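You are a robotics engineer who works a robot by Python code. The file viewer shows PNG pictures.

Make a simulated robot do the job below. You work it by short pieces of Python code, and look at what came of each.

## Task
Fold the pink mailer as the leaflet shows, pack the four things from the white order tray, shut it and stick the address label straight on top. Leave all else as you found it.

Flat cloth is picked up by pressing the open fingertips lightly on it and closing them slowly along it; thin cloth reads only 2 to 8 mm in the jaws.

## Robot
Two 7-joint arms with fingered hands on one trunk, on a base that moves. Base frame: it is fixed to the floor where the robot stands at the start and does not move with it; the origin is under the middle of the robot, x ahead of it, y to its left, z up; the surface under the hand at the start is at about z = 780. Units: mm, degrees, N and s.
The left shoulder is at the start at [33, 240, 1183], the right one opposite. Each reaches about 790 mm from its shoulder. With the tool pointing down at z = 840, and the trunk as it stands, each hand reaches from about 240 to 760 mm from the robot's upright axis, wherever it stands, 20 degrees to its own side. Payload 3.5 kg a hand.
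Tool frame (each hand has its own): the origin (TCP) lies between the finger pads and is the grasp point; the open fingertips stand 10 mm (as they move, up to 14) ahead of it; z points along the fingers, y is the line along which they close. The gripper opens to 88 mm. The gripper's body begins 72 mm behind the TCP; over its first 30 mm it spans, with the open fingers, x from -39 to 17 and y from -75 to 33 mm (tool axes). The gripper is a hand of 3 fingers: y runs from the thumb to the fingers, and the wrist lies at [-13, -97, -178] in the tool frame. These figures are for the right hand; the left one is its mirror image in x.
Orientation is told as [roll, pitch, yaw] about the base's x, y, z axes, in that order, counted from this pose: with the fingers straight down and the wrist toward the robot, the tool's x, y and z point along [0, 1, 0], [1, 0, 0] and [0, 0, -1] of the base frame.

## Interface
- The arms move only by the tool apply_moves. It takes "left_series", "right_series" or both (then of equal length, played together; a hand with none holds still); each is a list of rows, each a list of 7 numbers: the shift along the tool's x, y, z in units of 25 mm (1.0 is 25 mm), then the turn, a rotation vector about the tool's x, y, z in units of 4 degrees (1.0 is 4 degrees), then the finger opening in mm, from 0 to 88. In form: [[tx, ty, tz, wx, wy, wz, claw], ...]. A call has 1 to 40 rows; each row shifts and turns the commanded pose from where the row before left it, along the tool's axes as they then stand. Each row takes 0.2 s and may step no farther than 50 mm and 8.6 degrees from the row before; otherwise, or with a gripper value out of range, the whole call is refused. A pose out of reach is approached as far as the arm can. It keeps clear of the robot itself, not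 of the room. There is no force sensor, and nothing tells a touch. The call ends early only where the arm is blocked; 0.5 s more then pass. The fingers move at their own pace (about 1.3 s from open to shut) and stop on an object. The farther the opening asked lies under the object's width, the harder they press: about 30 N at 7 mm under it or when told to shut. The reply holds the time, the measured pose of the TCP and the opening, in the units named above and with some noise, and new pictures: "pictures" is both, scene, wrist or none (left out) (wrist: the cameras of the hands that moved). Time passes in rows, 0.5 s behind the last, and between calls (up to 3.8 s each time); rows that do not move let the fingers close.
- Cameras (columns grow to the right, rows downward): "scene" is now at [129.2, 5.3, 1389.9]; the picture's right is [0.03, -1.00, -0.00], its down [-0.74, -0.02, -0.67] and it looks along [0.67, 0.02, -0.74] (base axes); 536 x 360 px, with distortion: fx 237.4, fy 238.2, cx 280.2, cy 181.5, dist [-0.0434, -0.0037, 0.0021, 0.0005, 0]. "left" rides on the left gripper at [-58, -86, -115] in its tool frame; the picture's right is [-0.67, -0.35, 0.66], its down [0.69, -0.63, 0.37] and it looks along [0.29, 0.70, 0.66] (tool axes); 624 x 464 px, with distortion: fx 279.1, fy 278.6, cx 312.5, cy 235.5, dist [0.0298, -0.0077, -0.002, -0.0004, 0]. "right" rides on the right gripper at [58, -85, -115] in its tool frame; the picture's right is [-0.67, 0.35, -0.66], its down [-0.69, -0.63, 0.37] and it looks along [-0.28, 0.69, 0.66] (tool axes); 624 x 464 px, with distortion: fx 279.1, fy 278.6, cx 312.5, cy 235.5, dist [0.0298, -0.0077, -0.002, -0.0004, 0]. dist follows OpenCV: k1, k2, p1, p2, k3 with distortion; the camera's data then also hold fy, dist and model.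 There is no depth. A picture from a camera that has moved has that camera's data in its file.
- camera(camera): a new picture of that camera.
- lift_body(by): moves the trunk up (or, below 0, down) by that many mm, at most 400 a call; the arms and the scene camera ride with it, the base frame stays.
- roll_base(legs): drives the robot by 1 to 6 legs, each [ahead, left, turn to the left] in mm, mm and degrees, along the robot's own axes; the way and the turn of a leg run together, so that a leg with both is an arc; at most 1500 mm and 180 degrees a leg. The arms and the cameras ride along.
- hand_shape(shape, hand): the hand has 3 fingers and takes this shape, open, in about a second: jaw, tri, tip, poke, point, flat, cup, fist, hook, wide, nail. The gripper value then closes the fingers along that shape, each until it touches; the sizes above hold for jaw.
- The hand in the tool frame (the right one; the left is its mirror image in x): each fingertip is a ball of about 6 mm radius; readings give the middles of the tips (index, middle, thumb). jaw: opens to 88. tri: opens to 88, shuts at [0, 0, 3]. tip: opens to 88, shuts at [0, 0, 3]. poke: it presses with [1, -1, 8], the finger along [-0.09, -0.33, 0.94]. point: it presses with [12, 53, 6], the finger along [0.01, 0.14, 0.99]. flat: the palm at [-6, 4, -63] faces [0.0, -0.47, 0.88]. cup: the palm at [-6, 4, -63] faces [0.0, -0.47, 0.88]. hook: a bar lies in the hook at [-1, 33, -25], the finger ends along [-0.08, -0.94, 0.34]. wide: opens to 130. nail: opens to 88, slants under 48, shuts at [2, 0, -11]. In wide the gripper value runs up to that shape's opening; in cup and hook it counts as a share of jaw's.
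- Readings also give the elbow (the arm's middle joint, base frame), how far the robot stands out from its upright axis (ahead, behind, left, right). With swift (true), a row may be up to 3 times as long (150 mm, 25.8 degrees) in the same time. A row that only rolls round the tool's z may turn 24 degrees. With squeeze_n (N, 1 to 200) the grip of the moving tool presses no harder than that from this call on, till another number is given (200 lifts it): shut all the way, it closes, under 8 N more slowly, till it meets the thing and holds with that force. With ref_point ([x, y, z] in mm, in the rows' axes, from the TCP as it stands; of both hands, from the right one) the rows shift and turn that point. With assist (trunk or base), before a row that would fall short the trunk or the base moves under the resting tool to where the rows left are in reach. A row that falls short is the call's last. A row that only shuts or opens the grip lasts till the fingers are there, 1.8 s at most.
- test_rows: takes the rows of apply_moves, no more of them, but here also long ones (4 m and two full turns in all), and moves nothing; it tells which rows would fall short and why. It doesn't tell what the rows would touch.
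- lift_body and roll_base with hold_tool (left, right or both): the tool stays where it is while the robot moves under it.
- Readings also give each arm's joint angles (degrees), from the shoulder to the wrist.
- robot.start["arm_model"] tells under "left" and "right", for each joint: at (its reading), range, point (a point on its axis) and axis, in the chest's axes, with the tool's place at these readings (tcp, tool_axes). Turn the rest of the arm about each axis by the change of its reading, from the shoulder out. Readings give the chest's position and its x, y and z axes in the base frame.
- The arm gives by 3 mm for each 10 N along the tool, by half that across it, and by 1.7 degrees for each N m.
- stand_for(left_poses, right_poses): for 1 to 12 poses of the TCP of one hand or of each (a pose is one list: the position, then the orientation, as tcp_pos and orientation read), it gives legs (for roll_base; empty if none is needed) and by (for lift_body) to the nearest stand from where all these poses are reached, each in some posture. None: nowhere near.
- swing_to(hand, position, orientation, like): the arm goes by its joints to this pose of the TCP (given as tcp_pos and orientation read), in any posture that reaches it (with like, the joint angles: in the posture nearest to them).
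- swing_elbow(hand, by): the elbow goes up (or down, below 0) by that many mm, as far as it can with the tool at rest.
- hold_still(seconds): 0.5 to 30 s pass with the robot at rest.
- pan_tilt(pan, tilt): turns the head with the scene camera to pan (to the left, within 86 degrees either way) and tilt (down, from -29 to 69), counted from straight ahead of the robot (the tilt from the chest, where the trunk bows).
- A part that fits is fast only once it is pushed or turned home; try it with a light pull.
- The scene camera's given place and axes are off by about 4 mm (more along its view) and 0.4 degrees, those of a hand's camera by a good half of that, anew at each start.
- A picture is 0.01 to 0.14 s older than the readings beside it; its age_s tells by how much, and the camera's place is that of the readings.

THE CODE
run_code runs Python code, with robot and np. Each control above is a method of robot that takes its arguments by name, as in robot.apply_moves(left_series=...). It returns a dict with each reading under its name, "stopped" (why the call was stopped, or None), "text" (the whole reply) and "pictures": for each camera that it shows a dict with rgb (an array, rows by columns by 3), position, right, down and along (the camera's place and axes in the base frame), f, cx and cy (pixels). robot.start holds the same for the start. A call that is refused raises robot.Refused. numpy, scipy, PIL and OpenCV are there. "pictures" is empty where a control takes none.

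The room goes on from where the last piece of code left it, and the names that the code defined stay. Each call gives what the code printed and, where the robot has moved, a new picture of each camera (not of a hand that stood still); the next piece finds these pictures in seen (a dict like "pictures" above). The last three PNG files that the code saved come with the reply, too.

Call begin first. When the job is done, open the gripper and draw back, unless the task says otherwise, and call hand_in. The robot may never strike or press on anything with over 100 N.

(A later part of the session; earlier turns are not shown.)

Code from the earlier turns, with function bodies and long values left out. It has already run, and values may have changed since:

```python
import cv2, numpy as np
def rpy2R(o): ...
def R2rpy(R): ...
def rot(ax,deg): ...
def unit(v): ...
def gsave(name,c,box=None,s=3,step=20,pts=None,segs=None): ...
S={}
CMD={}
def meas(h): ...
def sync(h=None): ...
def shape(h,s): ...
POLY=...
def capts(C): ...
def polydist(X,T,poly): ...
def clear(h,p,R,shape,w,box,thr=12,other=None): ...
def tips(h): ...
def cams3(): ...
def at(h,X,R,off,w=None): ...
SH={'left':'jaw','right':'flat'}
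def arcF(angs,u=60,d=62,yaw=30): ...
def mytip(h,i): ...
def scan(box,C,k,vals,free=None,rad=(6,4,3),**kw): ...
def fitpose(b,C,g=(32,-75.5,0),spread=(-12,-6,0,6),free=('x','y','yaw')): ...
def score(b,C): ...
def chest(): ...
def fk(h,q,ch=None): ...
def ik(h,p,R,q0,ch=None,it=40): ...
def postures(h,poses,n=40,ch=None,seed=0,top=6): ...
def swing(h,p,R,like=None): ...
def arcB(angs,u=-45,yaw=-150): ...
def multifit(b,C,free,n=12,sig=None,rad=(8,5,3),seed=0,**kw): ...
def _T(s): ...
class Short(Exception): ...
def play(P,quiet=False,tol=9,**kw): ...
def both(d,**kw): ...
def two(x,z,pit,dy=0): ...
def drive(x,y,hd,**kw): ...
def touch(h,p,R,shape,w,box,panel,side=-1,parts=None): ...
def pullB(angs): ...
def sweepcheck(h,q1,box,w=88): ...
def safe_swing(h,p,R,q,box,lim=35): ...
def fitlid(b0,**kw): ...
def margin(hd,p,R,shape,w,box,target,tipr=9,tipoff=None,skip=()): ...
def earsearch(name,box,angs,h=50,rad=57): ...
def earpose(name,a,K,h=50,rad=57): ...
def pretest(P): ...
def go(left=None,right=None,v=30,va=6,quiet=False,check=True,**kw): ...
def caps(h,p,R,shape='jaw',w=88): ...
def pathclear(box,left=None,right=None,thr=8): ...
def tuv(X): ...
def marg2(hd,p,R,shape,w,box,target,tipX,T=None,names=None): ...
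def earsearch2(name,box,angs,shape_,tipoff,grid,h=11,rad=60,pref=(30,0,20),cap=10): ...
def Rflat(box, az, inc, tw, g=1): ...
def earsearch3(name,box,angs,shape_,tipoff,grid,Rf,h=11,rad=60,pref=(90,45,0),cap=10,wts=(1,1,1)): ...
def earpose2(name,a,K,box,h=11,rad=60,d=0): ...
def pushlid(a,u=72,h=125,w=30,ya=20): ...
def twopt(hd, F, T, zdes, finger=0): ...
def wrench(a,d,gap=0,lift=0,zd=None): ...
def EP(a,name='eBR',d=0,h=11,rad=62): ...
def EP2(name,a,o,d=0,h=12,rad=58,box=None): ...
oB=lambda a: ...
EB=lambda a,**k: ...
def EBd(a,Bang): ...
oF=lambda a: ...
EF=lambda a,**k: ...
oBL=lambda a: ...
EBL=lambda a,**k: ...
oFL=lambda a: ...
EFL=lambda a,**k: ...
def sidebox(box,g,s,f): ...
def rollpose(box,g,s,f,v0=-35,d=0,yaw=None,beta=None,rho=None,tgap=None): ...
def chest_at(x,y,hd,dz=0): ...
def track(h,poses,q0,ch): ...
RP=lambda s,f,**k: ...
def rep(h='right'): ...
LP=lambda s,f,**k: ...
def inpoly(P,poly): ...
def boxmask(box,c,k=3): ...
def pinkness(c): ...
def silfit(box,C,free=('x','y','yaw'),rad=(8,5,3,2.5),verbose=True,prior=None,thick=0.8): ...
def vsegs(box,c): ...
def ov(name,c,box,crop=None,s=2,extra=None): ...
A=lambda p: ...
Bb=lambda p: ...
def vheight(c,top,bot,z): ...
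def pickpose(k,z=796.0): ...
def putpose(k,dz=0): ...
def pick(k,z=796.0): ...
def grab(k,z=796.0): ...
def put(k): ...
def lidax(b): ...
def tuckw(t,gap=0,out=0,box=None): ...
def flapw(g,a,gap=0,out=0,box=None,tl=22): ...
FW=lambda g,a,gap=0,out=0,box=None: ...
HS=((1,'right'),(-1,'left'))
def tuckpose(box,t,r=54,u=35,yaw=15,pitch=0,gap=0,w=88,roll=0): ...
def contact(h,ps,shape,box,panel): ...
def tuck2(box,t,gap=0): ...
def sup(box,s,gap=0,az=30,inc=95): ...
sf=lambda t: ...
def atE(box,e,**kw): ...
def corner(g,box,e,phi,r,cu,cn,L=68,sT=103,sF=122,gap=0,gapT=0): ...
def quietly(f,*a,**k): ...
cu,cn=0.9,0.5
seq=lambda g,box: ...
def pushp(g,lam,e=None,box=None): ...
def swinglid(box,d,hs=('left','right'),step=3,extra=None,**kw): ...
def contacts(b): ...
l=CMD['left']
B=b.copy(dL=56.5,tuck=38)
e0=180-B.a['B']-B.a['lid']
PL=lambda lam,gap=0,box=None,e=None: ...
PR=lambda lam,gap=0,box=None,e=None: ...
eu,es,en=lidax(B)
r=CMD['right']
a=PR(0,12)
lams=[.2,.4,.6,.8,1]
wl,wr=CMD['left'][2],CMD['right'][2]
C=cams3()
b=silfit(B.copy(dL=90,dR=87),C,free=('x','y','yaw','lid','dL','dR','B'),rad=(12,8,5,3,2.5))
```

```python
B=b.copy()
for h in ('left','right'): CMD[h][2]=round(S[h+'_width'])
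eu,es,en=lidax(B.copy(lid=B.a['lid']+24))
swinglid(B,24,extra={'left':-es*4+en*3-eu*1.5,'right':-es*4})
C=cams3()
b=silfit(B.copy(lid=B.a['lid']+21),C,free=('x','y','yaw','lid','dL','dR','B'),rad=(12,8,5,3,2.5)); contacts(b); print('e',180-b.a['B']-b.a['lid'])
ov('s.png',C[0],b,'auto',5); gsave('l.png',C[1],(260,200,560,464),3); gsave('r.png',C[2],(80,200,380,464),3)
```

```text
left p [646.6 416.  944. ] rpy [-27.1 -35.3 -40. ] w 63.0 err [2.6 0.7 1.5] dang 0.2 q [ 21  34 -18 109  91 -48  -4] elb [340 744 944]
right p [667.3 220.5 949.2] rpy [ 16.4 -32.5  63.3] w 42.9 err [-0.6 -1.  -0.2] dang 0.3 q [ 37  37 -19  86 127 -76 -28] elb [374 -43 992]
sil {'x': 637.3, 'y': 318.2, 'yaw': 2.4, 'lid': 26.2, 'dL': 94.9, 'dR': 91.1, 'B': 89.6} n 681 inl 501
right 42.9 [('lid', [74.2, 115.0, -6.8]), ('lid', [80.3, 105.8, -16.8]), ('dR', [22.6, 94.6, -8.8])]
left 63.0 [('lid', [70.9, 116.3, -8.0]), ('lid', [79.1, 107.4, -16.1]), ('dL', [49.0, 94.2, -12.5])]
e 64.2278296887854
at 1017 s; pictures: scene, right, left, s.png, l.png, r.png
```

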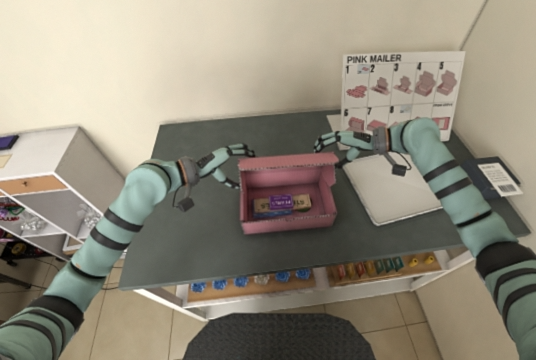

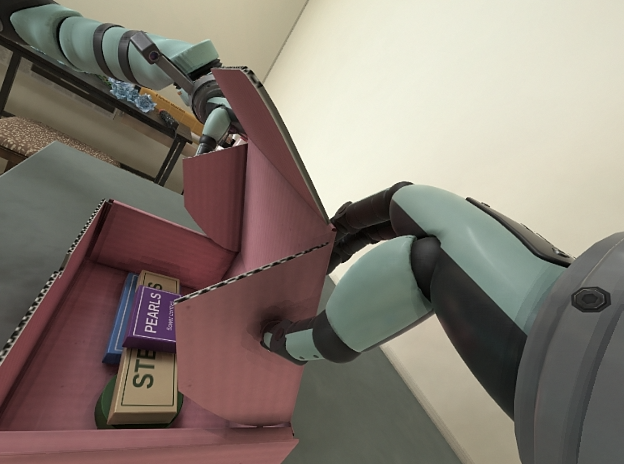

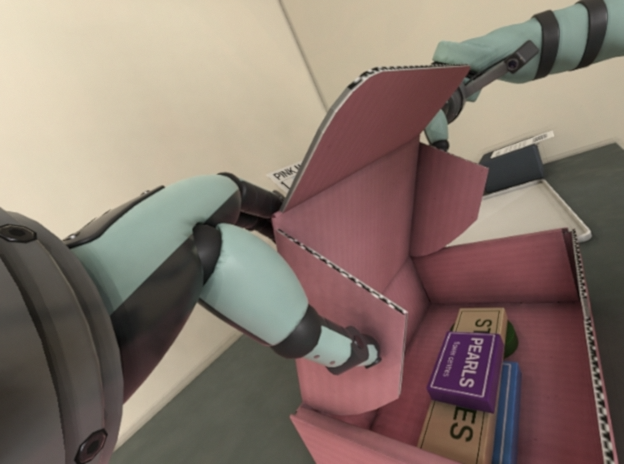

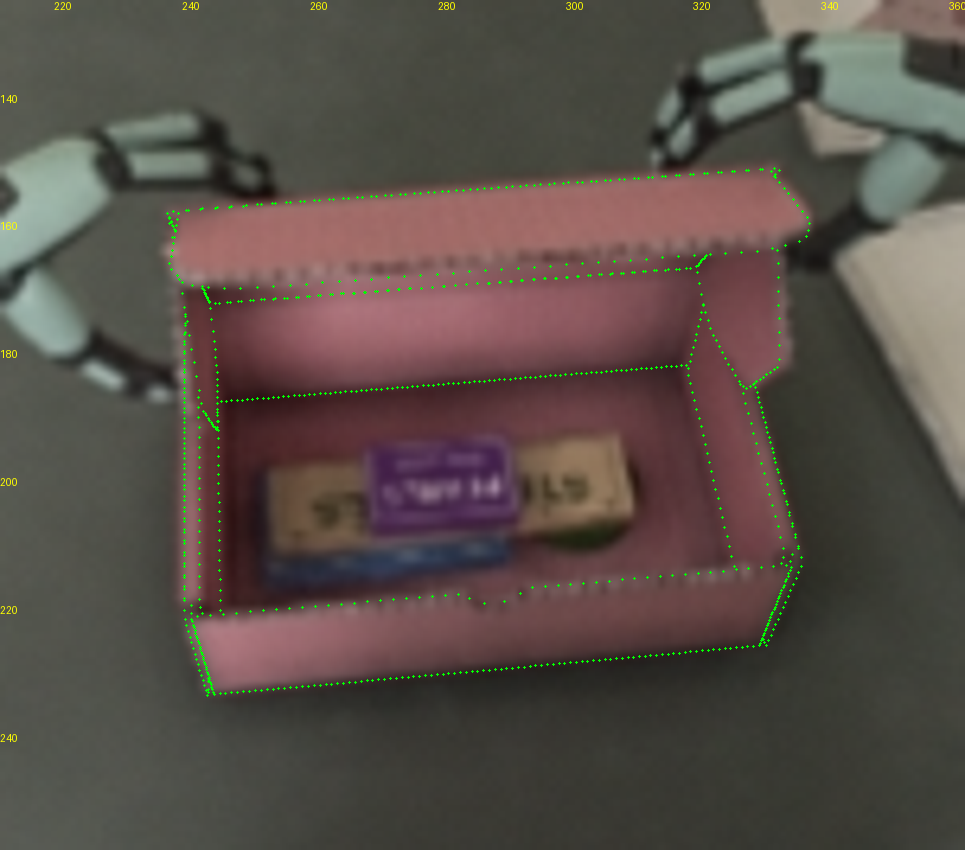

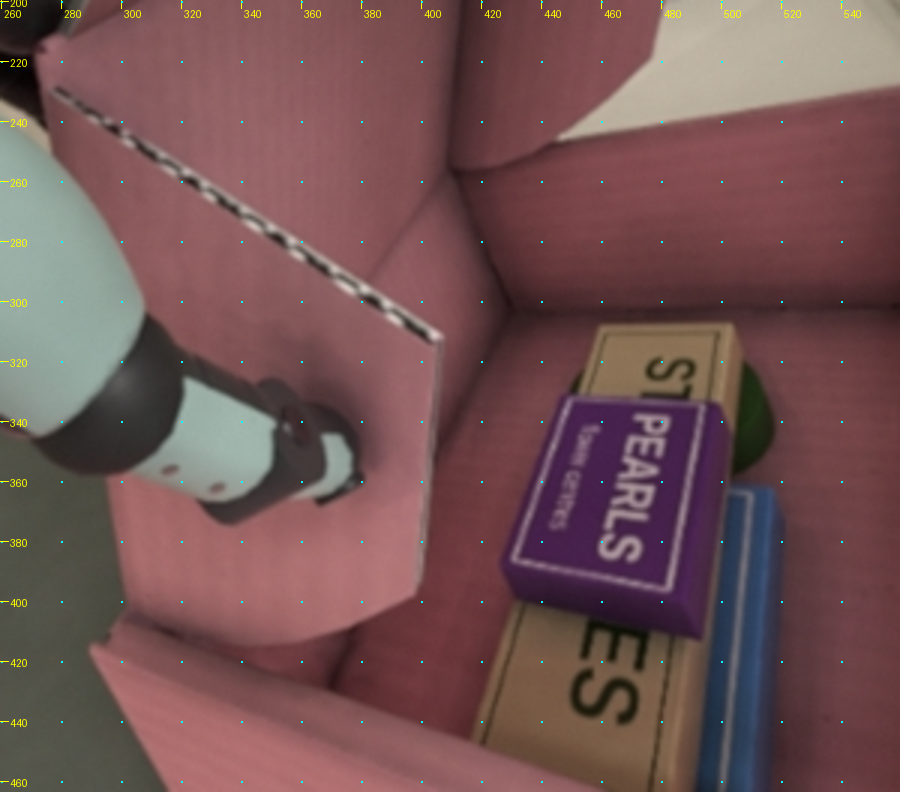

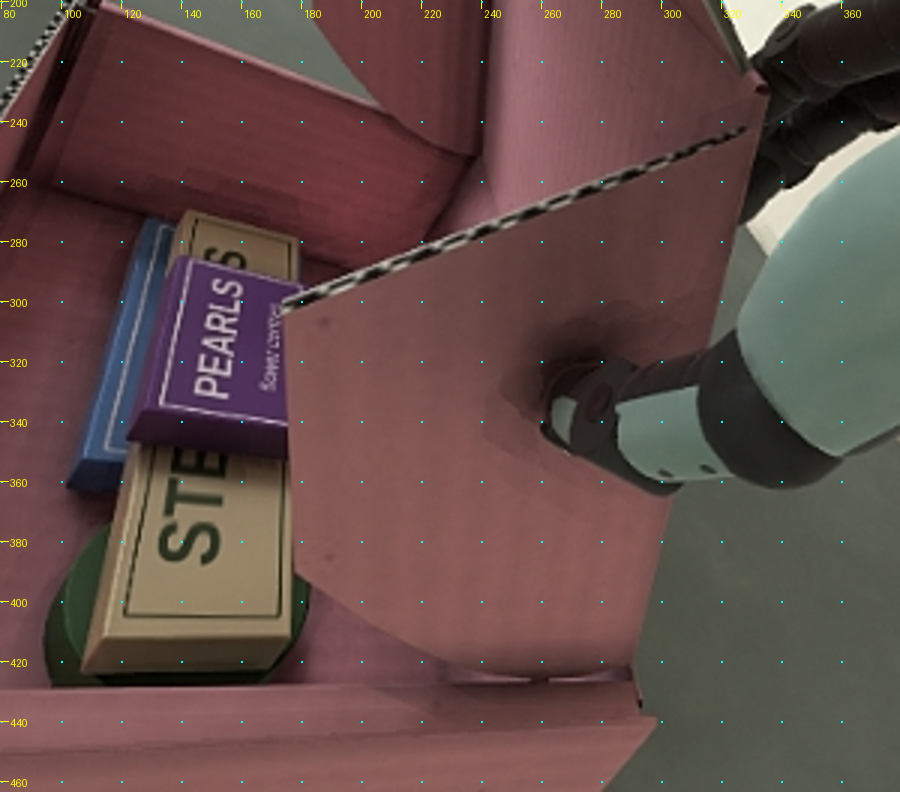

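```python
B=b.copy()
for h in ('left','right'): CMD[h][2]=round(S[h+'_width'])
bb=B.copy(lid=B.a['lid']+24); eu,es,en=lidax(B); H=B.pt('lid',0,150.5,0); Q=rot(eu,24)
for h in ('left','right'): print(h,clear(h,H+Q@(CMD[h][0]-H),Q@CMD[h][1],'jaw',CMD[h][2],bb,thr=25))
swinglid(B,24)
C=cams3()
b=silfit(B.copy(lid=B.a['lid']+23),C,free=('x','y','yaw','lid','dL','dR','B','tuck'),rad=(12,8,5,3,2.5)); contacts(b); print('e',180-b.a['B']-b.a['lid'])
ov('s.png',C[0],b,'auto',5); gsave('l.png',C[1],(260,200,560,464),3); gsave('r.png',C[2],(80,200,380,464),3)
```

```text
left {'lid': ('index', -2.0), 'tuck': ('index', 5.9), 'eFL': ('thumb', 18.5), 'SL': ('thumb', 13.7), 'TL': ('thumb', 13.2), 'IL': ('thumb', 13.2), 'dL': ('thumb', 3.5)}
right {'lid': ('index', 0.6), 'tuck': ('index', 17.5), 'dR': ('thumb', 0.1)}
left p [617.3 414.5 911.5] rpy [ -1.5 -50.7 -57.3] w 56.6 err [2.5 0.4 3. ] dang 0.5 q [  8  25 -16 111  99 -40 -50] elb [269 716 908]
right p [635.6 220.6 921.9] rpy [-11.4 -41.4  80. ] w 43.0 err [1.1 0.5 0.6] dang 0.4 q [ 22  31 -10  97 121 -71 -54] elb [304 -26 942]
sil {'x': 637.4, 'y': 316.6, 'yaw': 2.1, 'lid': 50.9, 'dL': 87.8, 'dR': 92.2, 'B': 88.8, 'tuck': 37.4} n 643 inl 463
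right 43.0 [('lid', [72.2, 114.7, -8.6]), ('lid', [77.3, 105.6, -18.4]), ('dR', [20.2, 94.6, -7.0])]
left 56.6 [('lid', [74.4, 117.1, -6.6]), ('lid', [82.6, 107.0, -11.5]), ('dL', [46.8, 95.3, -3.2])]
e 40.293007916960526
at 1019 s; pictures: scene, right, left, s.png, l.png, r.png
```

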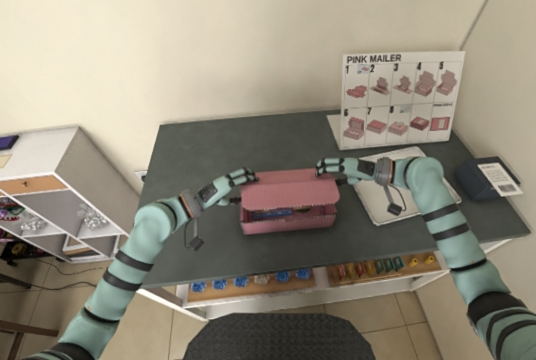

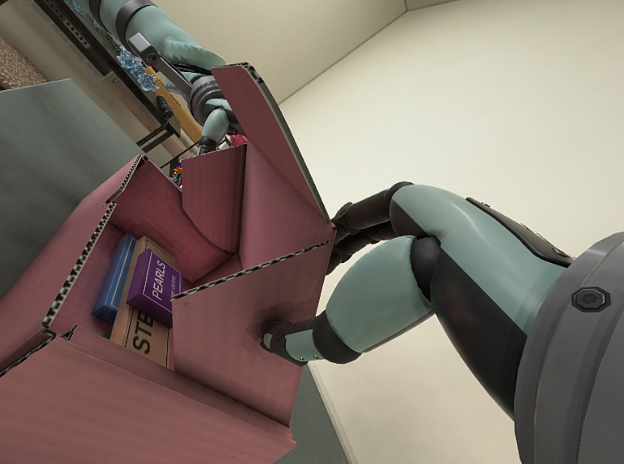

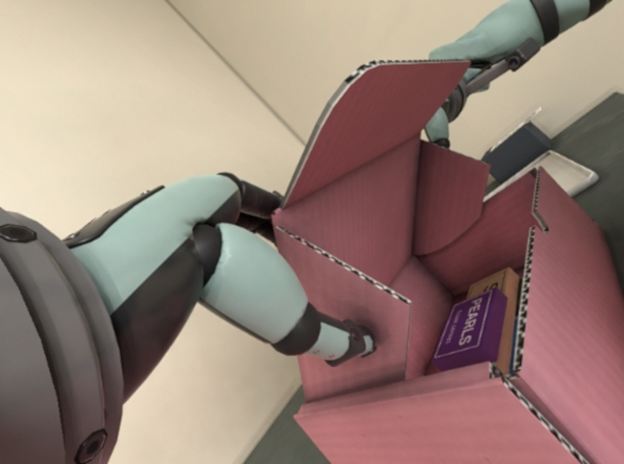

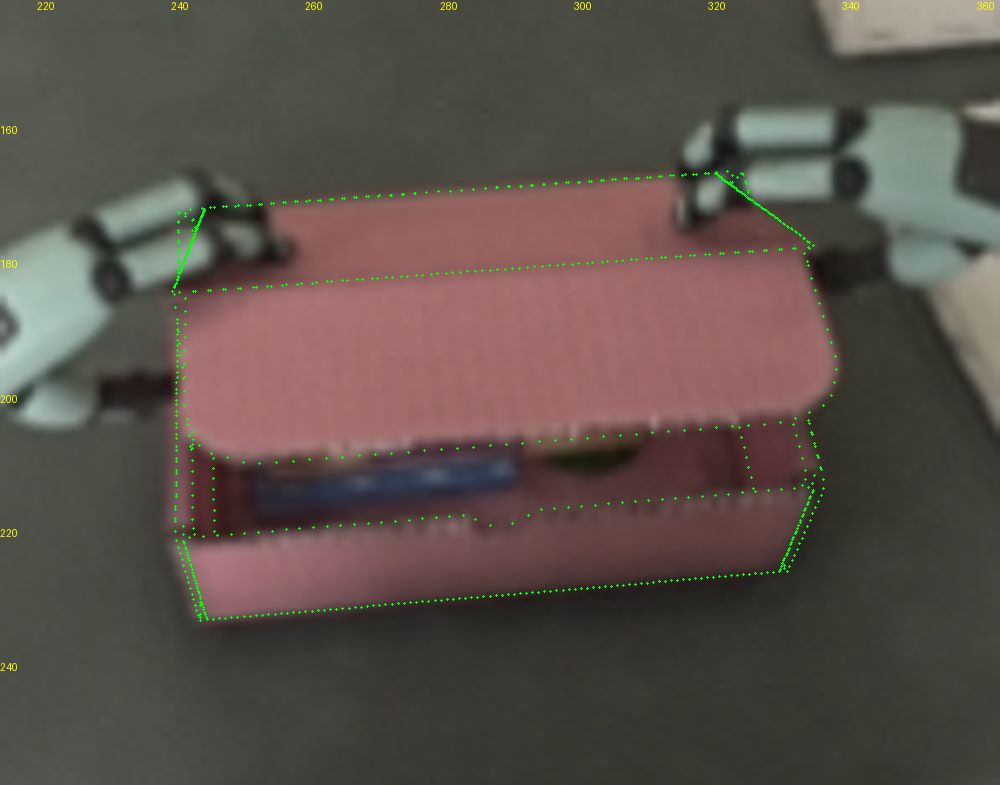

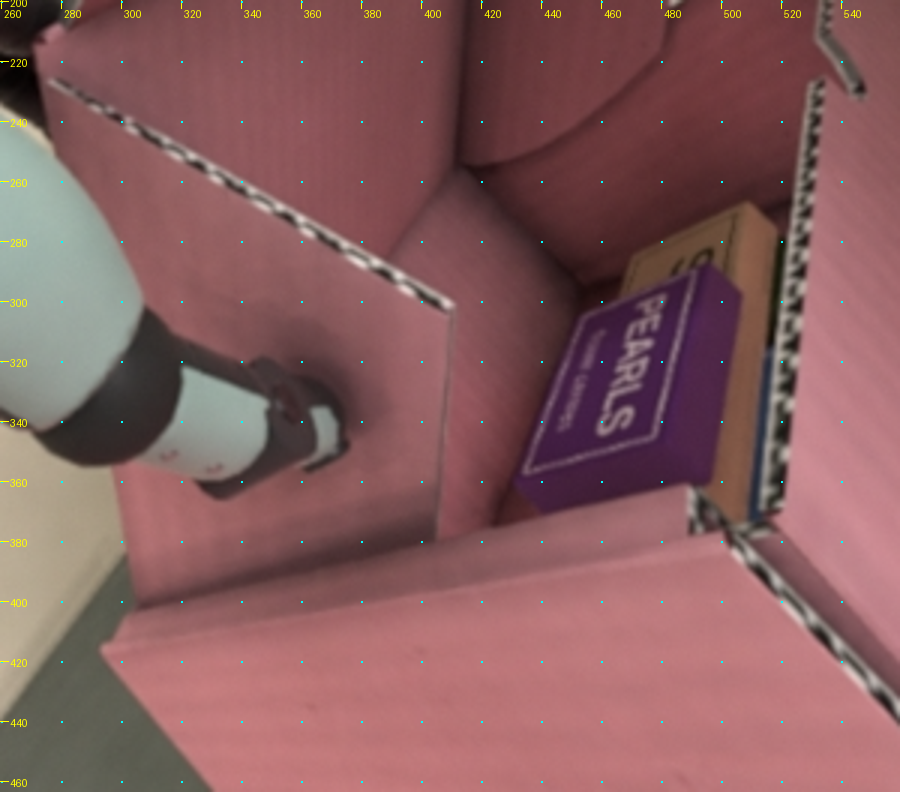

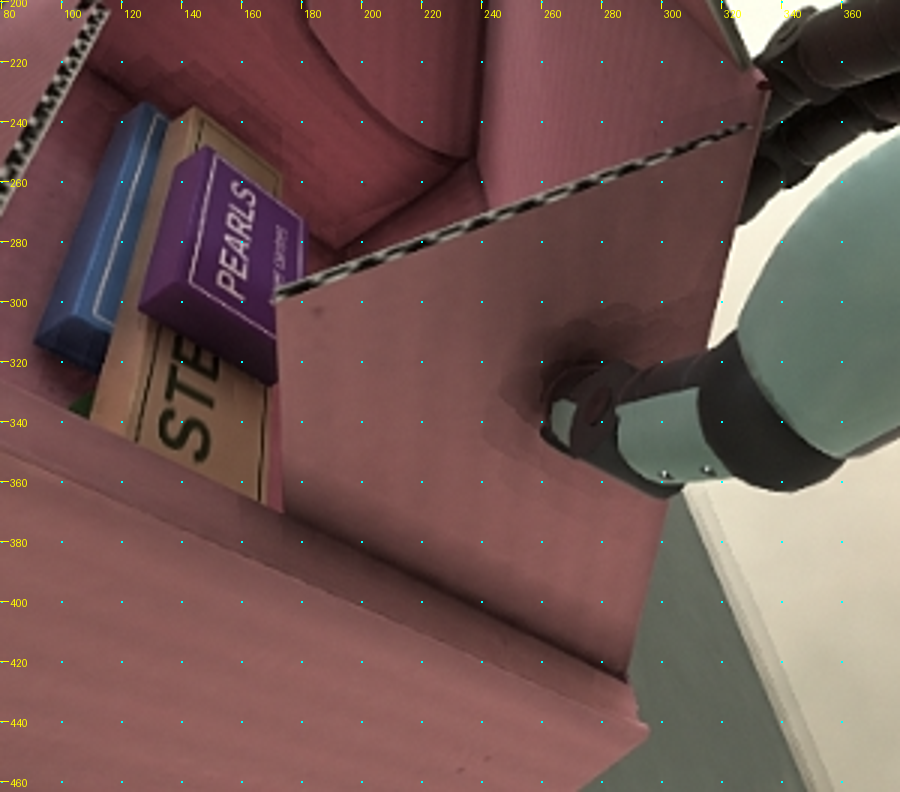

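```python
B=b.copy(dL=88,dR=88,tuck=38,F=89.5)
def tuck3(box,e,t,r,u=8,L=84,gap=0,gapT=0,lean=0.15):
    bb=atE(box,e,tuck=t); eu,es,en=lidax(bb)
    T=bb.pt('tuck',u,297.5+r,-7.2-gapT); F0=bb.pt('lid',u,150.5,-7.2-gap); d=T-F0
    s=d@es-np.sqrt(L*L-(d@en)**2); F=F0+es*s
    p,R,w=twopt('right',F,T,unit(np.array([0,0,-1.])-lean*eu),2)
    return (p,R,round(L-11.6))
for e,t,r in ((40,38,58),(40,55,53),(39,75,48),(38,90,45),(37,106,42),(24,106,42)):
    ps=tuck3(B,e,t,r); bb=atE(B,e,tuck=t)
    print(e,t,np.round(R2rpy(ps[1])),np.round(B.inv(ps[0])),clear('right',ps[0],ps[1],'jaw',ps[2],bb,thr=15,other=('left',CMD['left'][0],CMD['left'][1],'jaw',70) if t<40 else None),contact('right',ps,'jaw',bb,'lid'),contact('right',ps,'jaw',bb,'tuck'))
res=quietly(postures,'right',[tuck3(B,40,38,58),tuck3(B,37,106,42),tuck3(B,24,106,42)])
for m,q in res[:3]: print('   m%.0f'%m,np.round(q[0]),np.round(q[-1]))
for yaw,roll,pit in ((-45,-35,0),(-30,-35,10),(-60,-40,0),(-20,-45,0),(0,-40,10)):
    R=B.O(roll,pit,yaw); X=B.pt('B',5,75.5+60,-7.2); p=at('left',X,R,'poke',0)[0]; p=touch('left',p,R,'poke',0,B,'B',-1)
    ps=tuck3(B,37,106,42)
    print(yaw,roll,pit,np.round(B.inv(p)),clear('left',p,R,'poke',0,B,thr=15,other=('right',ps[0],ps[1],'jaw',72)),contact('left',(p,R,0),'poke',B,'B'))
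    res=quietly(postures,'left',[(p,R,0)])
    for m,q in res[:2]: print('   m%.0f'%m,np.round(q[0]))
```

```text
40 38 [ 9. 13.  3.] [  7. -52. 170.] {'lid': ('mid', -1.3), 'tuck': ('thumb', -0.3)} ('mid', np.float64(-1.4), array([ 14.7, 270.8,  -5.5])) ('thumb', np.float64(-0.4), array([  8. , 355.1,  -7. ]))
40 55 [9. 6. 3.] [  7. -46. 160.] {'lid': ('mid', -1.1), 'tuck': ('thumb', -0.4)} ('mid', np.float64(-1.2), array([ 14.7, 262.1,  -5.7])) ('thumb', np.float64(-0.5), array([  8. , 350.2,  -6.9]))
39 75 [9. 1. 3.] [  7. -38. 146.] {'lid': ('mid', -0.9), 'tuck': ('thumb', -0.5)} ('mid', np.float64(-1.0), array([ 14.7, 248.8,  -5.9])) ('thumb', np.float64(-0.6), array([  8. , 345.2,  -6.8]))
38 90 [ 9. -1.  3.] [  7. -30. 136.] {'lid': ('mid', -0.9), 'tuck': ('thumb', -0.5)} ('mid', np.float64(-1.0), array([ 14.7, 237. ,  -5.9])) ('thumb', np.float64(-0.6), array([  8. , 342.4,  -6.8]))
37 106 [9. 1. 3.] [  7. -20. 128.] {'lid': ('mid', -1.0), 'tuck': ('thumb', -0.6)} ('mid', np.float64(-1.1), array([ 14.7, 223.2,  -5.8])) ('thumb', np.float64(-0.7), array([  8. , 339.5,  -6.7]))
24 106 [  8. -12.   3.] [  7. -29. 105.] {'F': ('thumb', 13.3), 'lid': ('mid', -1.0), 'tuck': ('thumb', -0.6)} ('mid', np.float64(-1.1), array([ 14.7, 223.2,  -5.8])) ('thumb', np.float64(-0.7), array([  8. , 339.5,  -6.7]))
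   m24 [  57.   32.  -47.  116.   88. -122.  114.] [ 39.  30. -53. 120.  34. -98.  98.]
   m23 [102.  47. -98. 117.  84. -68. 118.] [  88.   40. -105.  121.   41.  -84.  146.]
   m4 [  39.    3.  -22.  115.   84. -160.  109.] [ 16.   1. -29. 119.  19. -95.  57.]
-45 -35 0 [ 2. 92. 61.] {'B': ('thumb', 0.1), 'lid': ('thumb', 0.1)} ('thumb', np.float64(0.0), array([-15.7, 155.9,  -7.1]))
   m46 [ 62.  23. -55.  51. 117. -56.   2.]
   m34 [ 54.  11. -22.  51.  92. -75.   7.]
-30 -35 10 [ 2. 89. 61.] {'B': ('thumb', 0.2), 'lid': ('thumb', -0.3), 'hand': ('cam', 'palm', 39.8)} ('thumb', np.float64(0.1), array([-11.3, 158.9,  -3.1]))
   m51 [ 68.  28. -70.  61. 108. -46.  33.]
   m41 [ 55.  18. -38.  60.  87. -67.  36.]
-60 -40 0 [ 3. 86. 61.] {'B': ('thumb', 0.1), 'lid': ('thumb', 0.1)} ('thumb', np.float64(0.0), array([-17.5, 155.1,  -7.6]))
-20 -45 0 [  2. 100.  60.] {'B': ('thumb', 0.2), 'lid': ('thumb', -2.7), 'dL': ('wrist', 13.0)} ('thumb', np.float64(0.1), array([-19.1, 157. ,  -6.2]))
   m57 [ 65.  34. -77.  68. 105. -18.  32.]
   m42 [ 45.  19. -34.  67.  80. -49.  34.]
0 -40 10 [ 2. 97. 61.] {'B': ('thumb', 0.1), 'lid': ('thumb', -1.0), 'dL': ('wrist', 10.8), 'hand': ('cam', 'palm', 16.5)} ('thumb', np.float64(0.0), array([ -6.8, 157.8,  -5.1]))
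   m57 [ 69.  34. -80.  79.  56. -35. 109.]
   m49 [ 51.  26. -50.  78.  56. -53.  90.]
at 1019 s; pictures: none, as the robot has not moved
```

```python
def back(box,tilt=10,uc=-25,h=58,dh=25,gap=0,L=85):
    F=box.pt('B',uc+L/2,75.5+h,-7.2-gap); T=box.pt('B',uc-np.sqrt(L*L-dh*dh)+L/2,75.5+h-dh,-7.2-gap)
    z=box.M@np.array([0,-np.sin(np.radians(tilt)),-np.cos(np.radians(tilt))])
    p,R,w=twopt('left',F,T,z,0); return (p,R,round(w))
print(B.M)
for tilt,dh,uc in ((10,25,-15),(5,35,-10),(15,35,-10),(0,35,-10)):
    p,R,w=back(B,tilt,uc,62,dh)
    ps=tuck3(B,37,106,42)
    print(tilt,dh,np.round(R2rpy(R)),np.round(B.inv(p)),clear('left',p,R,'jaw',w,B,thr=15,other=('right',ps[0],ps[1],'jaw',72)),contact('left',(p,R,w),'jaw',B,'B'))
    res=quietly(postures,'left',[(p,R,0)])
    for m,q in res[:2]: print('   m%.0f'%m,np.round(q[0]))
```

```text
[[ 0.  1.  0.]
 [-1.  0.  0.]
 [ 0.  0.  1.]]
10 25 [-11. -16. -84.] [-13.  86.  50.] {'B': ('thumb', -0.1), 'lid': ('thumb', 1.1)} ('thumb', np.float64(-0.2), array([-53.3, 112.5,  -7.2]))
   m35 [ 76.  22. -92.  37. -36.  63.  78.]
   m34 [  62.   15.  -37.   36. -103.   79.   85.]
5 35 [ -7. -24. -84.] [-6. 86. 46.] {'B': ('thumb', -3.1), 'lid': ('thumb', -2.5), 'dL': ('cam', 8.3)} ('thumb', np.float64(-3.2), array([-55.8, 143.7, -10.7]))
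   m41 [ 72.  25. -86.  43. -32.  55.  71.]
   m40 [ 57.  17. -40.  42. -91.  71.  82.]
15 35 [-18. -23. -84.] [-6. 86. 45.] {'B': ('thumb', -0.1), 'lid': ('index', 2.6)} ('thumb', np.float64(-0.2), array([-44.6, 102.5,  -7.2]))
0 35 [ -2. -24. -84.] [-7. 86. 46.] {'B': ('thumb', -7.1), 'lid': ('thumb', -7.1), 'dL': ('cam', 4.6)} ('thumb', np.float64(-7.2), array([-56.5, 150. ,  -6.7]))
   m51 [ 64.  28. -70.  53. -52.  48.  81.]
   m47 [  77.   29. -100.   53.   -8.   43.   62.]
at 1019 s; pictures: none, as the robot has not moved
```

```python
ps=tuck3(B,37,106,42); out=[]
for shp in ('flat','point'):
  for az in (85,95,105):
    for inc in (45,60,70):
        for tw in (-40,0,40):
            if shp=='flat': R=Rflat(B,az,inc,tw,-1)
            else: R=B.O(0,8-inc,-az)@rot([0,0.14,0.99],-tw)
            X=B.pt('B',5,75.5+58,-7.2); p=at('left',X,R,'flatI' if shp=='flat' else 'point',0)[0]; p=touch('left',p,R,shp,0,B,'B',-1)
            c=contact('left',(p,R,0),shp,B,'B'); cl=clear('left',p,R,shp,0,B,thr=15,other=('right',ps[0],ps[1],'jaw',72))
            if c[0] in('index','mid') and c[2][0]>-25 and c[2][1]<142 and all(v[-1]>5 for k,v in cl.items() if k!='B'):
                q,e=ik('left',p,R,np.array([55,20,-35,60,90,-60,10.]))
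                print(shp,az,inc,tw,c,cl,np.round(q),round(e,1))
```

```text
point 105 45 -40 ('index', np.float64(0.0), array([  5. , 133.7,  -6.9])) {'B': ('index', 0.1), 'lid': ('index', 5.1)} [  22.   29.  -29.  120.  138. -107.  -54.] 109.9
at 1019 s; pictures: none, as the robot has not moved
```

```python
for az in (95,110):
    for inc in (40,60):
        for tw in (-50,0,50):
            R=Rflat(B,az,inc,tw,-1)
            X=B.pt('B',5,75.5+56,-7.2); p=at('left',X,R,'flatmid',0)[0]; p=touch('left',p,R,'flat',0,B,'B',-1)
            c=contact('left',(p,R,0),'flat',B,'B'); cl=clear('left',p,R,'flat',0,B,thr=15,other=('right',ps[0],ps[1],'jaw',72))
            wr=p+R@np.array([13,-97,-178]); sh=np.array(S['chest position'])+rot([0,0,1],-3.3)@np.array([29,240,0])
            print(az,inc,tw,np.round(R2rpy(R)),np.round(B.M.T@R@np.array([0,.81,.586]),2),c,cl,'wrist',np.round(wr),round(np.linalg.norm(wr-sh)))
for h in ('left','right'):
    p,R=meas(h)[:2]; wr=p+R@np.array([13 if h=='left' else -13,-97,-178]); sh=np.array(S['chest position'])+rot([0,0,1],-3.3)@np.array([29,240 if h=='left' else -240,0]); print(np.linalg.norm(wr-sh),S[h+'_joint angles'])
```

```text
95 40 -50 [  32.   22. -122.] [ 0.6 -0.1 -0.8] ('thumb', np.float64(-0.0), array([-46.5, 144.4,  -7.4])) {'B': ('thumb', 0.1), 'lid': ('thumb', 1.7)} wrist [ 733.  452. 1037.] 563
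95 40 0 [  0.  14. -93.] [ 0.6 -0.1 -0.8] ('index', np.float64(0.0), array([  0.4, 133.8,  -6.9])) {'B': ('index', 0.1), 'lid': ('thumb', -6.5)} wrist [ 751.  453. 1035.] 580
95 40 50 [-32.  22. -64.] [ 0.6 -0.1 -0.8] ('index', np.float64(-0.0), array([  6.5, 138.8,  -6.9])) {'B': ('index', 0.1), 'lid': ('index', 1.5), 'hand': ('thumb', 'index', 37.5)} wrist [ 761.  466. 1024.] 589
95 60 -50 [  42.    4. -120.] [ 0.9 -0.1 -0.5] ('thumb', np.float64(0.0), array([-48. , 126.5,  -7.4])) {'B': ('thumb', 0.1), 'lid': ('thumb', 8.3)} wrist [735. 512. 978.] 571
95 60 0 [  0.  -6. -93.] [ 0.9 -0.1 -0.5] ('thumb', np.float64(0.0), array([-37.9, 146.3,  -7.4])) {'B': ('thumb', 0.1), 'lid': ('thumb', 1.2)} wrist [775. 513. 976.] 609
95 60 50 [-42.   4. -66.] [ 0.9 -0.1 -0.5] ('index', np.float64(0.0), array([  3.8, 139.1,  -6.9])) {'B': ('index', 0.1), 'lid': ('thumb', 1.5)} wrist [764. 520. 960.] 602
110 40 -50 [  32.   22. -137.] [ 0.6 -0.2 -0.8] ('index', np.float64(0.0), array([ -5.2, 129.6,  -6.9])) {'B': ('index', 0.1), 'lid': ('index', 3.2)} wrist [ 757.  447. 1037.] 587
110 40 0 [   0.   14. -108.] [ 0.6 -0.2 -0.8] ('index', np.float64(-0.0), array([ -1.8, 133.8,  -6.9])) {'B': ('index', 0.1), 'lid': ('thumb', -4.5)} wrist [ 784.  443. 1035.] 613
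110 40 50 [-32.  22. -79.] [ 0.6 -0.2 -0.8] ('index', np.float64(-0.0), array([  4.6, 138.8,  -6.9])) {'B': ('index', 0.1), 'lid': ('index', 3.5)} wrist [ 799.  452. 1024.] 628
110 60 -50 [  42.    4. -135.] [ 0.8 -0.3 -0.5] ('index', np.float64(0.0), array([ -4.1, 126.6,  -6.9])) {'B': ('index', 0.1), 'lid': ('index', 8.3)} wrist [776. 504. 978.] 610
110 60 0 [   0.   -6. -108.] [ 0.8 -0.3 -0.5] ('thumb', np.float64(-0.0), array([-44.2, 146.5,  -7.4])) {'B': ('thumb', 0.1), 'lid': ('thumb', 1.1)} wrist [813. 499. 976.] 646
110 60 50 [-42.   4. -81.] [ 0.8 -0.3 -0.5] ('index', np.float64(-0.0), array([  2. , 139.1,  -6.9])) {'B': ('index', 0.1), 'lid': ('index', 5.3)} wrist [815. 504. 960.] 652
392.79592700129785 [7.5, 25.2, -15.5, 111.1, 99.3, -39.5, -49.6]
450.13841844468993 [21.9, 30.6, -10.3, 97.2, 120.9, -70.8, -53.8]
at 1019 s; pictures: none, as the robot has not moved
```

```python
eu,es,en=lidax(B); l=CMD['left']; r=CMD['right']
# thumbs let go: turn each hand about its index tip
def aboutF(h,ang,w=None,d=0):
    F=tips(h)[0]; c=CMD[h]; Q=rot(es,ang); return (F+Q@(c[0]-F)+d,Q@c[1],w if w else c[2])
for g,h in HS:
    a=aboutF(h,10); T=tips(h)[2]; F=tips(h)[0]; print(h,np.round(B.M.T@(F+rot(es,10)@(T-F)-T),1))
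```

```text
right [4.4 5.2 6.1]
left [ 9.9 -4.  -4.7]
at 1019 s; pictures: none, as the robot has not moved
```

```python
la=aboutF('left',-9,65); ra=aboutF('right',14,52,-en*2)
go(left=[la],right=[ra],v=6,va=4,quiet=True)
e1=180-B.a['B']-B.a['lid']
tg=tuck3(B,e1,38,58,gap=10,gapT=10)
Rp=[(ra[0]-en*22+eu*15,ra[1],52),(ra[0]-en*50+eu*10+np.array([0,0,25]),rpy2R([-2,-25,60]),72),(tg[0]+np.array([0,-30,45]),rpy2R([8,2,20]),72),(tg[0]+np.array([0,0,20]),tg[1],72),tg]
pathclear(B,right=Rp,thr=15)
go(right=Rp[:4],v=20,va=6)
sync('right'); CMD['right'][2]=72
go(right=Rp[4:],v=10)
C=cams3()
b=silfit(B,C,free=('x','y','yaw','lid','B','tuck'),rad=(12,8,5,3,2.5)); print('e',180-b.a['B']-b.a['lid'])
ov('s.png',C[0],b,'auto',5); ov('l.png',C[1],b,(260,40,624,464),2); ov('r.png',C[2],b,None,1.5)
```

```text
clear: {('right', 'lid'): (('mid', 8.7), '29/29'), ('right', 'dR'): (('thumb', 13.2), '1/29'), ('right', 'tuck'): (('thumb', 9.7), '29/29')}
right p [587.9 308.3 986. ] rpy [ 8.8 12.   3.3] w 73.1 err [0.8 0.7 2.2] dang 0.3 q [  67   38  -53  119   92 -116  118] elb [ 469   -6 1101]
right p [587.4 305.3 962.2] rpy [ 9.3 12.4  3.8] w 73.1 err [ 0.3 -2.3 -1.6] dang 0.5 q [  64   38  -53  118   88 -113  115] elb [ 464   -8 1084]
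sil {'x': 635.2, 'y': 317.6, 'yaw': 2.7, 'lid': 50.0, 'B': 88.5, 'tuck': 36.8} n 611 inl 491
e 41.47980982270744
at 1026 s; pictures: scene, right, left, s.png, l.png, r.png
```

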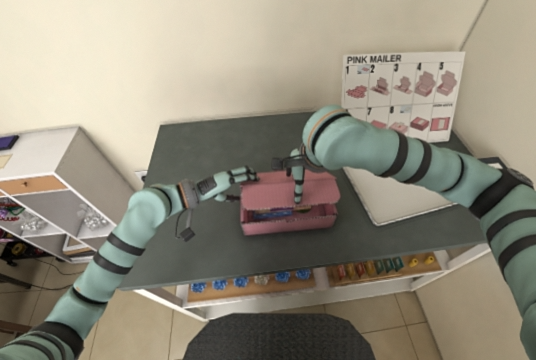

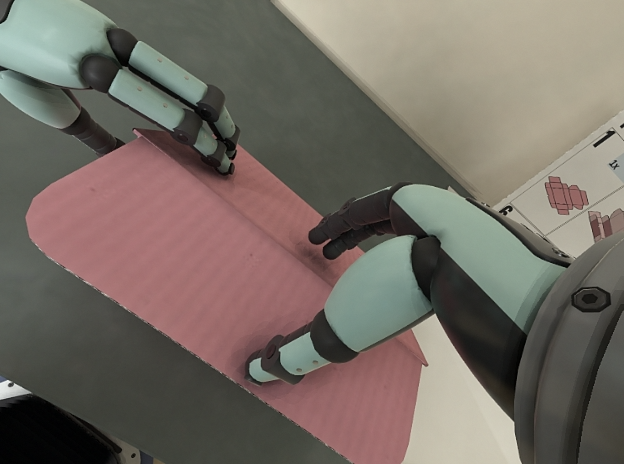

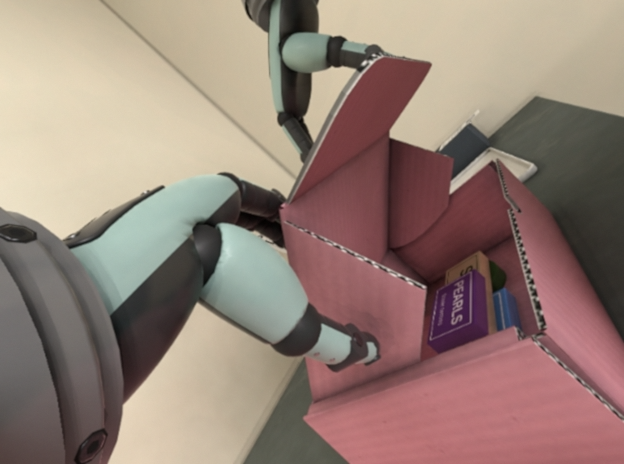

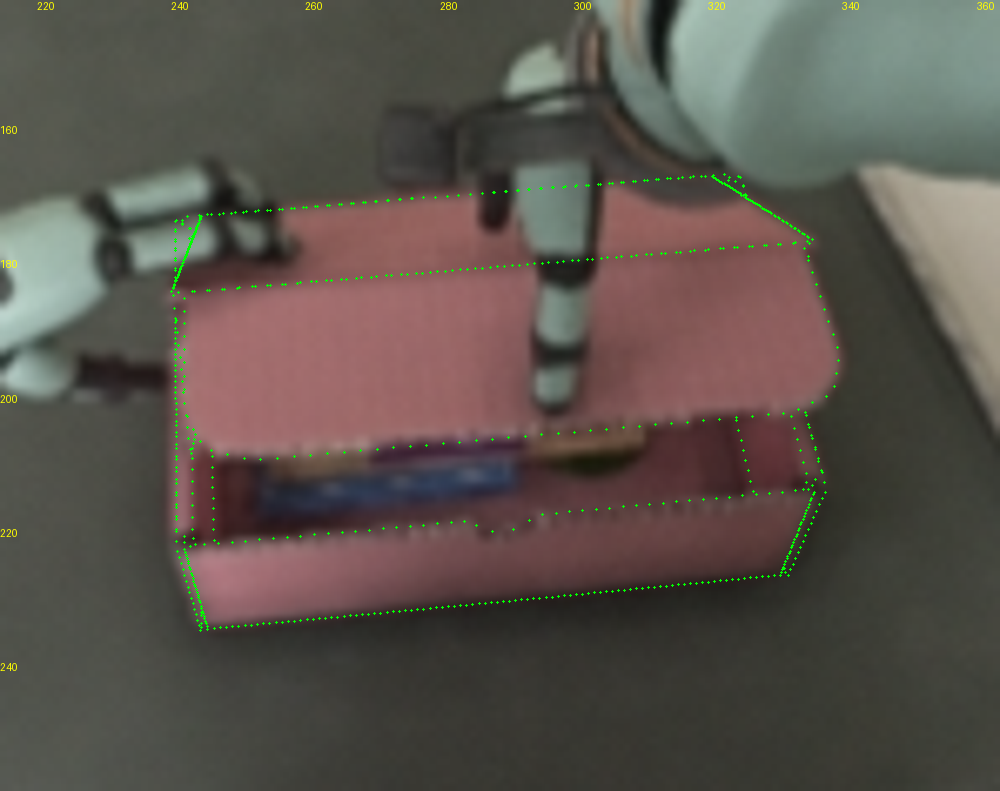

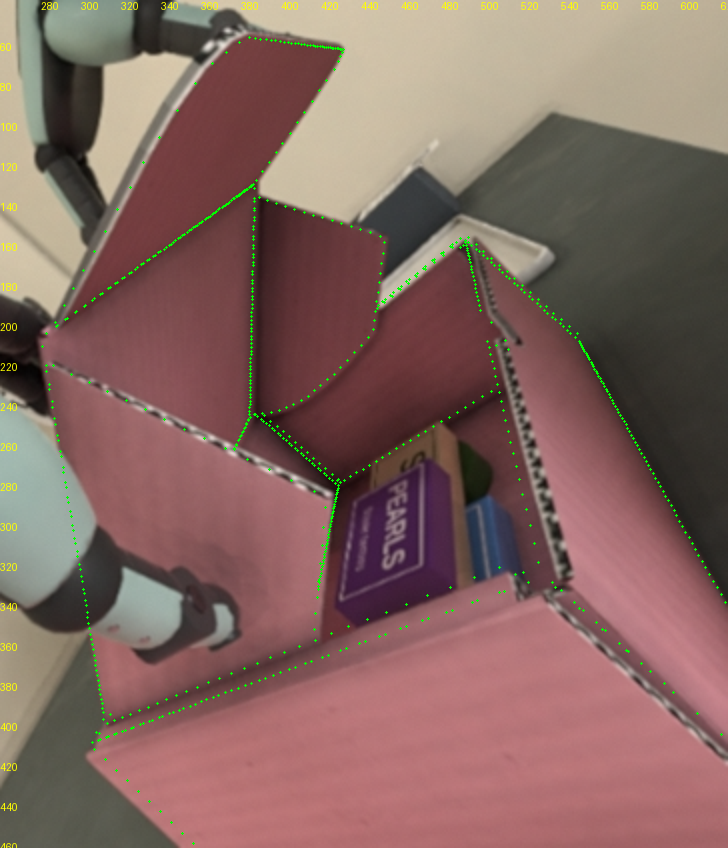

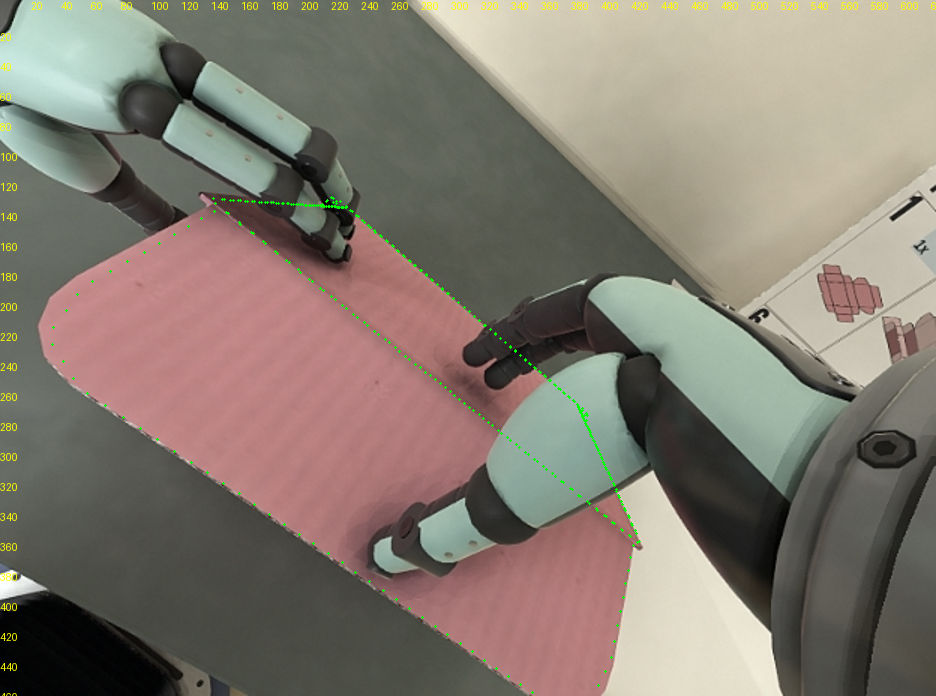

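```python
B=b.copy(tuck=37.5)
sync('right'); CMD['right'][2]=73
tg=tuck3(B,40,38,57,gap=1,L=84.6)
go(right=[tg],v=6)
B=atE(B,40); eu,es,en=lidax(B); l=CMD['left']
Rb=Rflat(B,100,45,55,-1)
def backp(box,gap=0,u=8):
    X=box.pt('B',u,75.5+57,-7.2); p=at('left',X,Rb,'flatI',0)[0]; p=touch('left',p,Rb,'flat',0,box,'B',-1)
    return (p-box.T()['B'][:3,2]*gap,Rb,0)
pb=backp(B); print(np.round(pb[0]),np.round(R2rpy(Rb)),contact('left',pb,'flat',B,'B'),clear('left',pb[0],Rb,'flat',0,B,thr=25,other=('right',tg[0],tg[1],'jaw',73)))
Lp=[(l[0]-en*12-eu*8,l[1],65),(l[0]-en*35-eu*50+np.array([0,0,15]),l[1],65),(np.array([680,520,960]),rpy2R([-20,-15,-62]),65)]
pathclear(B,left=Lp,thr=15)
go(left=Lp,v=20,va=6)
shape('left','flat'); SH['left']='flat'; sync('left'); CMD['left'][2]=0
Lp=[(pb[0]+B.M@np.array([-40,40,60]),Rb,0),backp(B,12)]
pathclear(B,left=Lp,thr=25)
```

```text
right p [584.6 309.9 952.7] rpy [ 8.8 13.5  3.6] w 69.5 err [-1.1  1.9  0.8] dang 0.5 q [  63   37  -54  118   88 -113  115] elb [ 460   -5 1076]
[682. 389. 843.] [-38.  19. -67.] ('index', np.float64(0.0), array([  7.4, 131.9,  -6.9])) {'B': ('index', 0.1), 'lid': ('thumb', 2.2)}
clear: {('left', 'lid'): (('index', 5.7), '1/17'), ('left', 'dL'): (('thumb', 11.9), '1/17')}
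left p [683.3 520.  960. ] rpy [-19.5 -15.1 -61.9] w 65.3 err [3.3 0.  0. ] dang 0.5 q [ 43  54 -28  88 129 -76 -12] elb [ 422  797 1059]
clear: {('left', 'B'): (('index', 12.1), '17/17'), ('left', 'lid'): (('thumb', 9.7), '17/17')}
at 1031 s; pictures: scene, right, left
```

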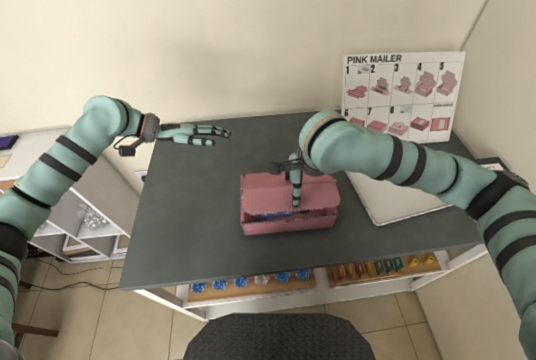

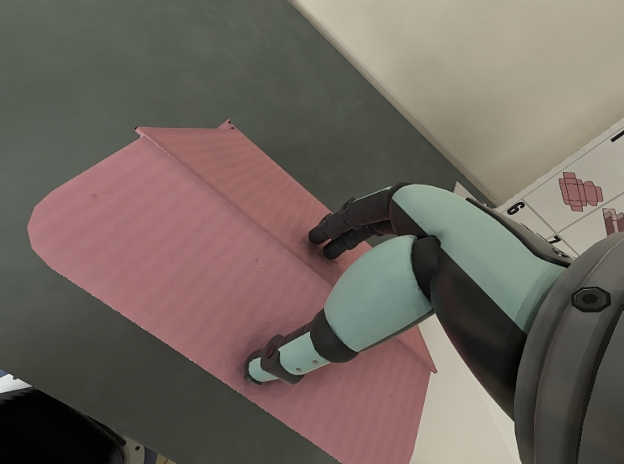

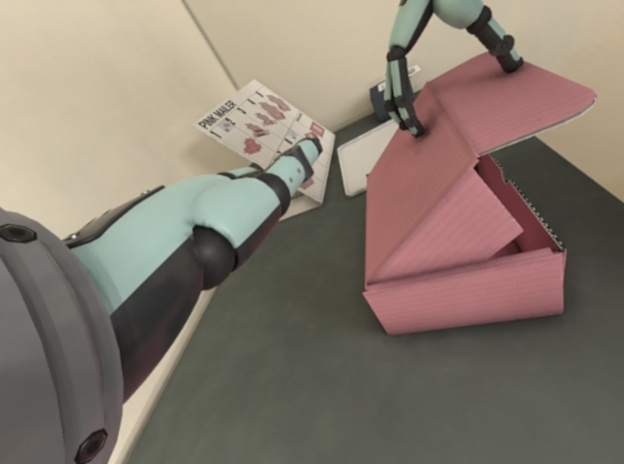

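```python
def partclear(h,ps,shp,box,pan,part):
    X,r,N=capts(caps(h,ps[0],ps[1],shp,ps[2])); m=np.array([k==part for k in N])
    return round((polydist(X[m],box.T()[pan],POLY[pan])-r[m]-0.9).min(),1)
for az,inc,tw in ((100,45,55),(100,45,75),(100,45,90),(105,50,60),(105,50,80),(108,45,70)):
    Rb=Rflat(B,az,inc,tw,-1); pb=backp(B); q,e=ik('left',pb[0],Rb,np.array([55,25,-35,60,100,-70,10.]))
    print(az,inc,tw,np.round(R2rpy(Rb)),contact('left',pb,'flat',B,'B'),partclear('left',pb,'flat',B,'lid','thumb'),clear('left',pb[0],Rb,'flat',0,B,thr=25,other=('right',tg[0],tg[1],'jaw',73)),np.round(q),round(e,1))
```

```text
100 45 55 [-38.  19. -67.] ('index', np.float64(0.0), array([  7.4, 131.9,  -6.9])) 2.1 {'B': ('index', 0.1), 'lid': ('thumb', 2.2)} [  67.   16.  -42.   34.  121. -103.    6.] 0.0
100 45 75 [-51.  28. -58.] ('index', np.float64(0.1), array([  7.6, 132.1,  -7. ])) 9.1 {'B': ('index', 0.2), 'lid': ('index', 4.0)} [  66.   17.  -42.   35.  128. -105.   25.] 0.0
100 45 90 [-60.  35. -52.] ('index', np.float64(0.0), array([  7.8, 132.3,  -6.9])) 14.0 {'B': ('index', 0.1), 'lid': ('index', 3.6)} [  64.   18.  -42.   38.  132. -105.   40.] 0.0
105 50 60 [-44.  17. -70.] ('index', np.float64(-0.0), array([  7.4, 131.9,  -6.9])) 4.3 {'B': ('index', 0.1), 'lid': ('thumb', 4.4)} [  70.   11.  -35.   19.  122. -109.   -1.] 8.2
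105 50 80 [-57.  26. -62.] ('index', np.float64(-0.0), array([  7.6, 132.2,  -6.9])) 11.2 {'B': ('index', 0.1), 'lid': ('index', 6.0)} [  75.    8.  -38.    4.  132. -113.   12.] 6.4
108 45 70 [-48.  25. -68.] ('index', np.float64(0.0), array([  7.4, 132.1,  -6.9])) 8.7 {'B': ('index', 0.1), 'lid': ('index', 5.9)} [  70.   11.  -31.   22.  119. -115.   14.] 10.8
at 1031 s; pictures: none, as the robot has not moved
```

```python
Rb=Rflat(B,96,42,80,-1); pb=backp(B); q,e=ik('left',pb[0],Rb,np.array([55,25,-35,60,100,-70,10.]))
print(np.round(R2rpy(Rb)),contact('left',pb,'flat',B,'B'),partclear('left',pb,'flat',B,'lid','thumb'),clear('left',pb[0],Rb,'flat',0,B,thr=25,other=('right',tg[0],tg[1],'jaw',73)),np.round(q),round(e,1))
Lp=[(pb[0]+B.M@np.array([-30,25,55]),Rb,0),backp(B,8)]
w=pathclear(B,left=Lp,thr=25)
go(left=Lp,v=18,va=5)
rep('left'); rep('right')
C=cams3()
b=silfit(B,C,free=('x','y','yaw','lid','B','tuck'),rad=(12,8,5,3,2.5)); print('e',180-b.a['B']-b.a['lid'])
ov('l.png',C[1],b,None,1.5); ov('r.png',C[2],b,None,1.5)
```

```text
[-51.  32. -50.] ('index', np.float64(0.0), array([  7.7, 132.2,  -6.9])) 10.4 {'B': ('index', 0.1), 'lid': ('index', 2.4)} [  62.   21.  -43.   46.  125. -101.   39.] 0.2
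clear: {('left', 'B'): (('index', 8.1), '21/21'), ('left', 'lid'): (('index', 10.3), '21/21')}
left p [665.3 369.9 866.1] rpy [-51.6  32.6 -50.7] w 0.2 err [-3.4  0.9  2.7] dang 0.6 q [ 68  24 -58  45 137 -94  34] elb [ 514  620 1071]
[array([ 7.2, 87.6, 57.8]), array([-0.6, 92.5, 38.6]), array([ -1.6,  80.8, 100.9])] 0.2 err [-1.  -3.3  2.7]
[array([ -0.4, -10.6, 158.8]), array([ 14.6,  -9.8, 156.1]), array([  6.2, -92.9, 177.2])] 73.7 err [-1.6 -0.8  0.5]
sil {'x': 634.1, 'y': 319.4, 'yaw': 3.2, 'lid': 52.6, 'B': 88.0, 'tuck': 37.9} n 589 inl 488
e 39.441010396016885
at 1035 s; pictures: scene, left, l.png, r.png
```

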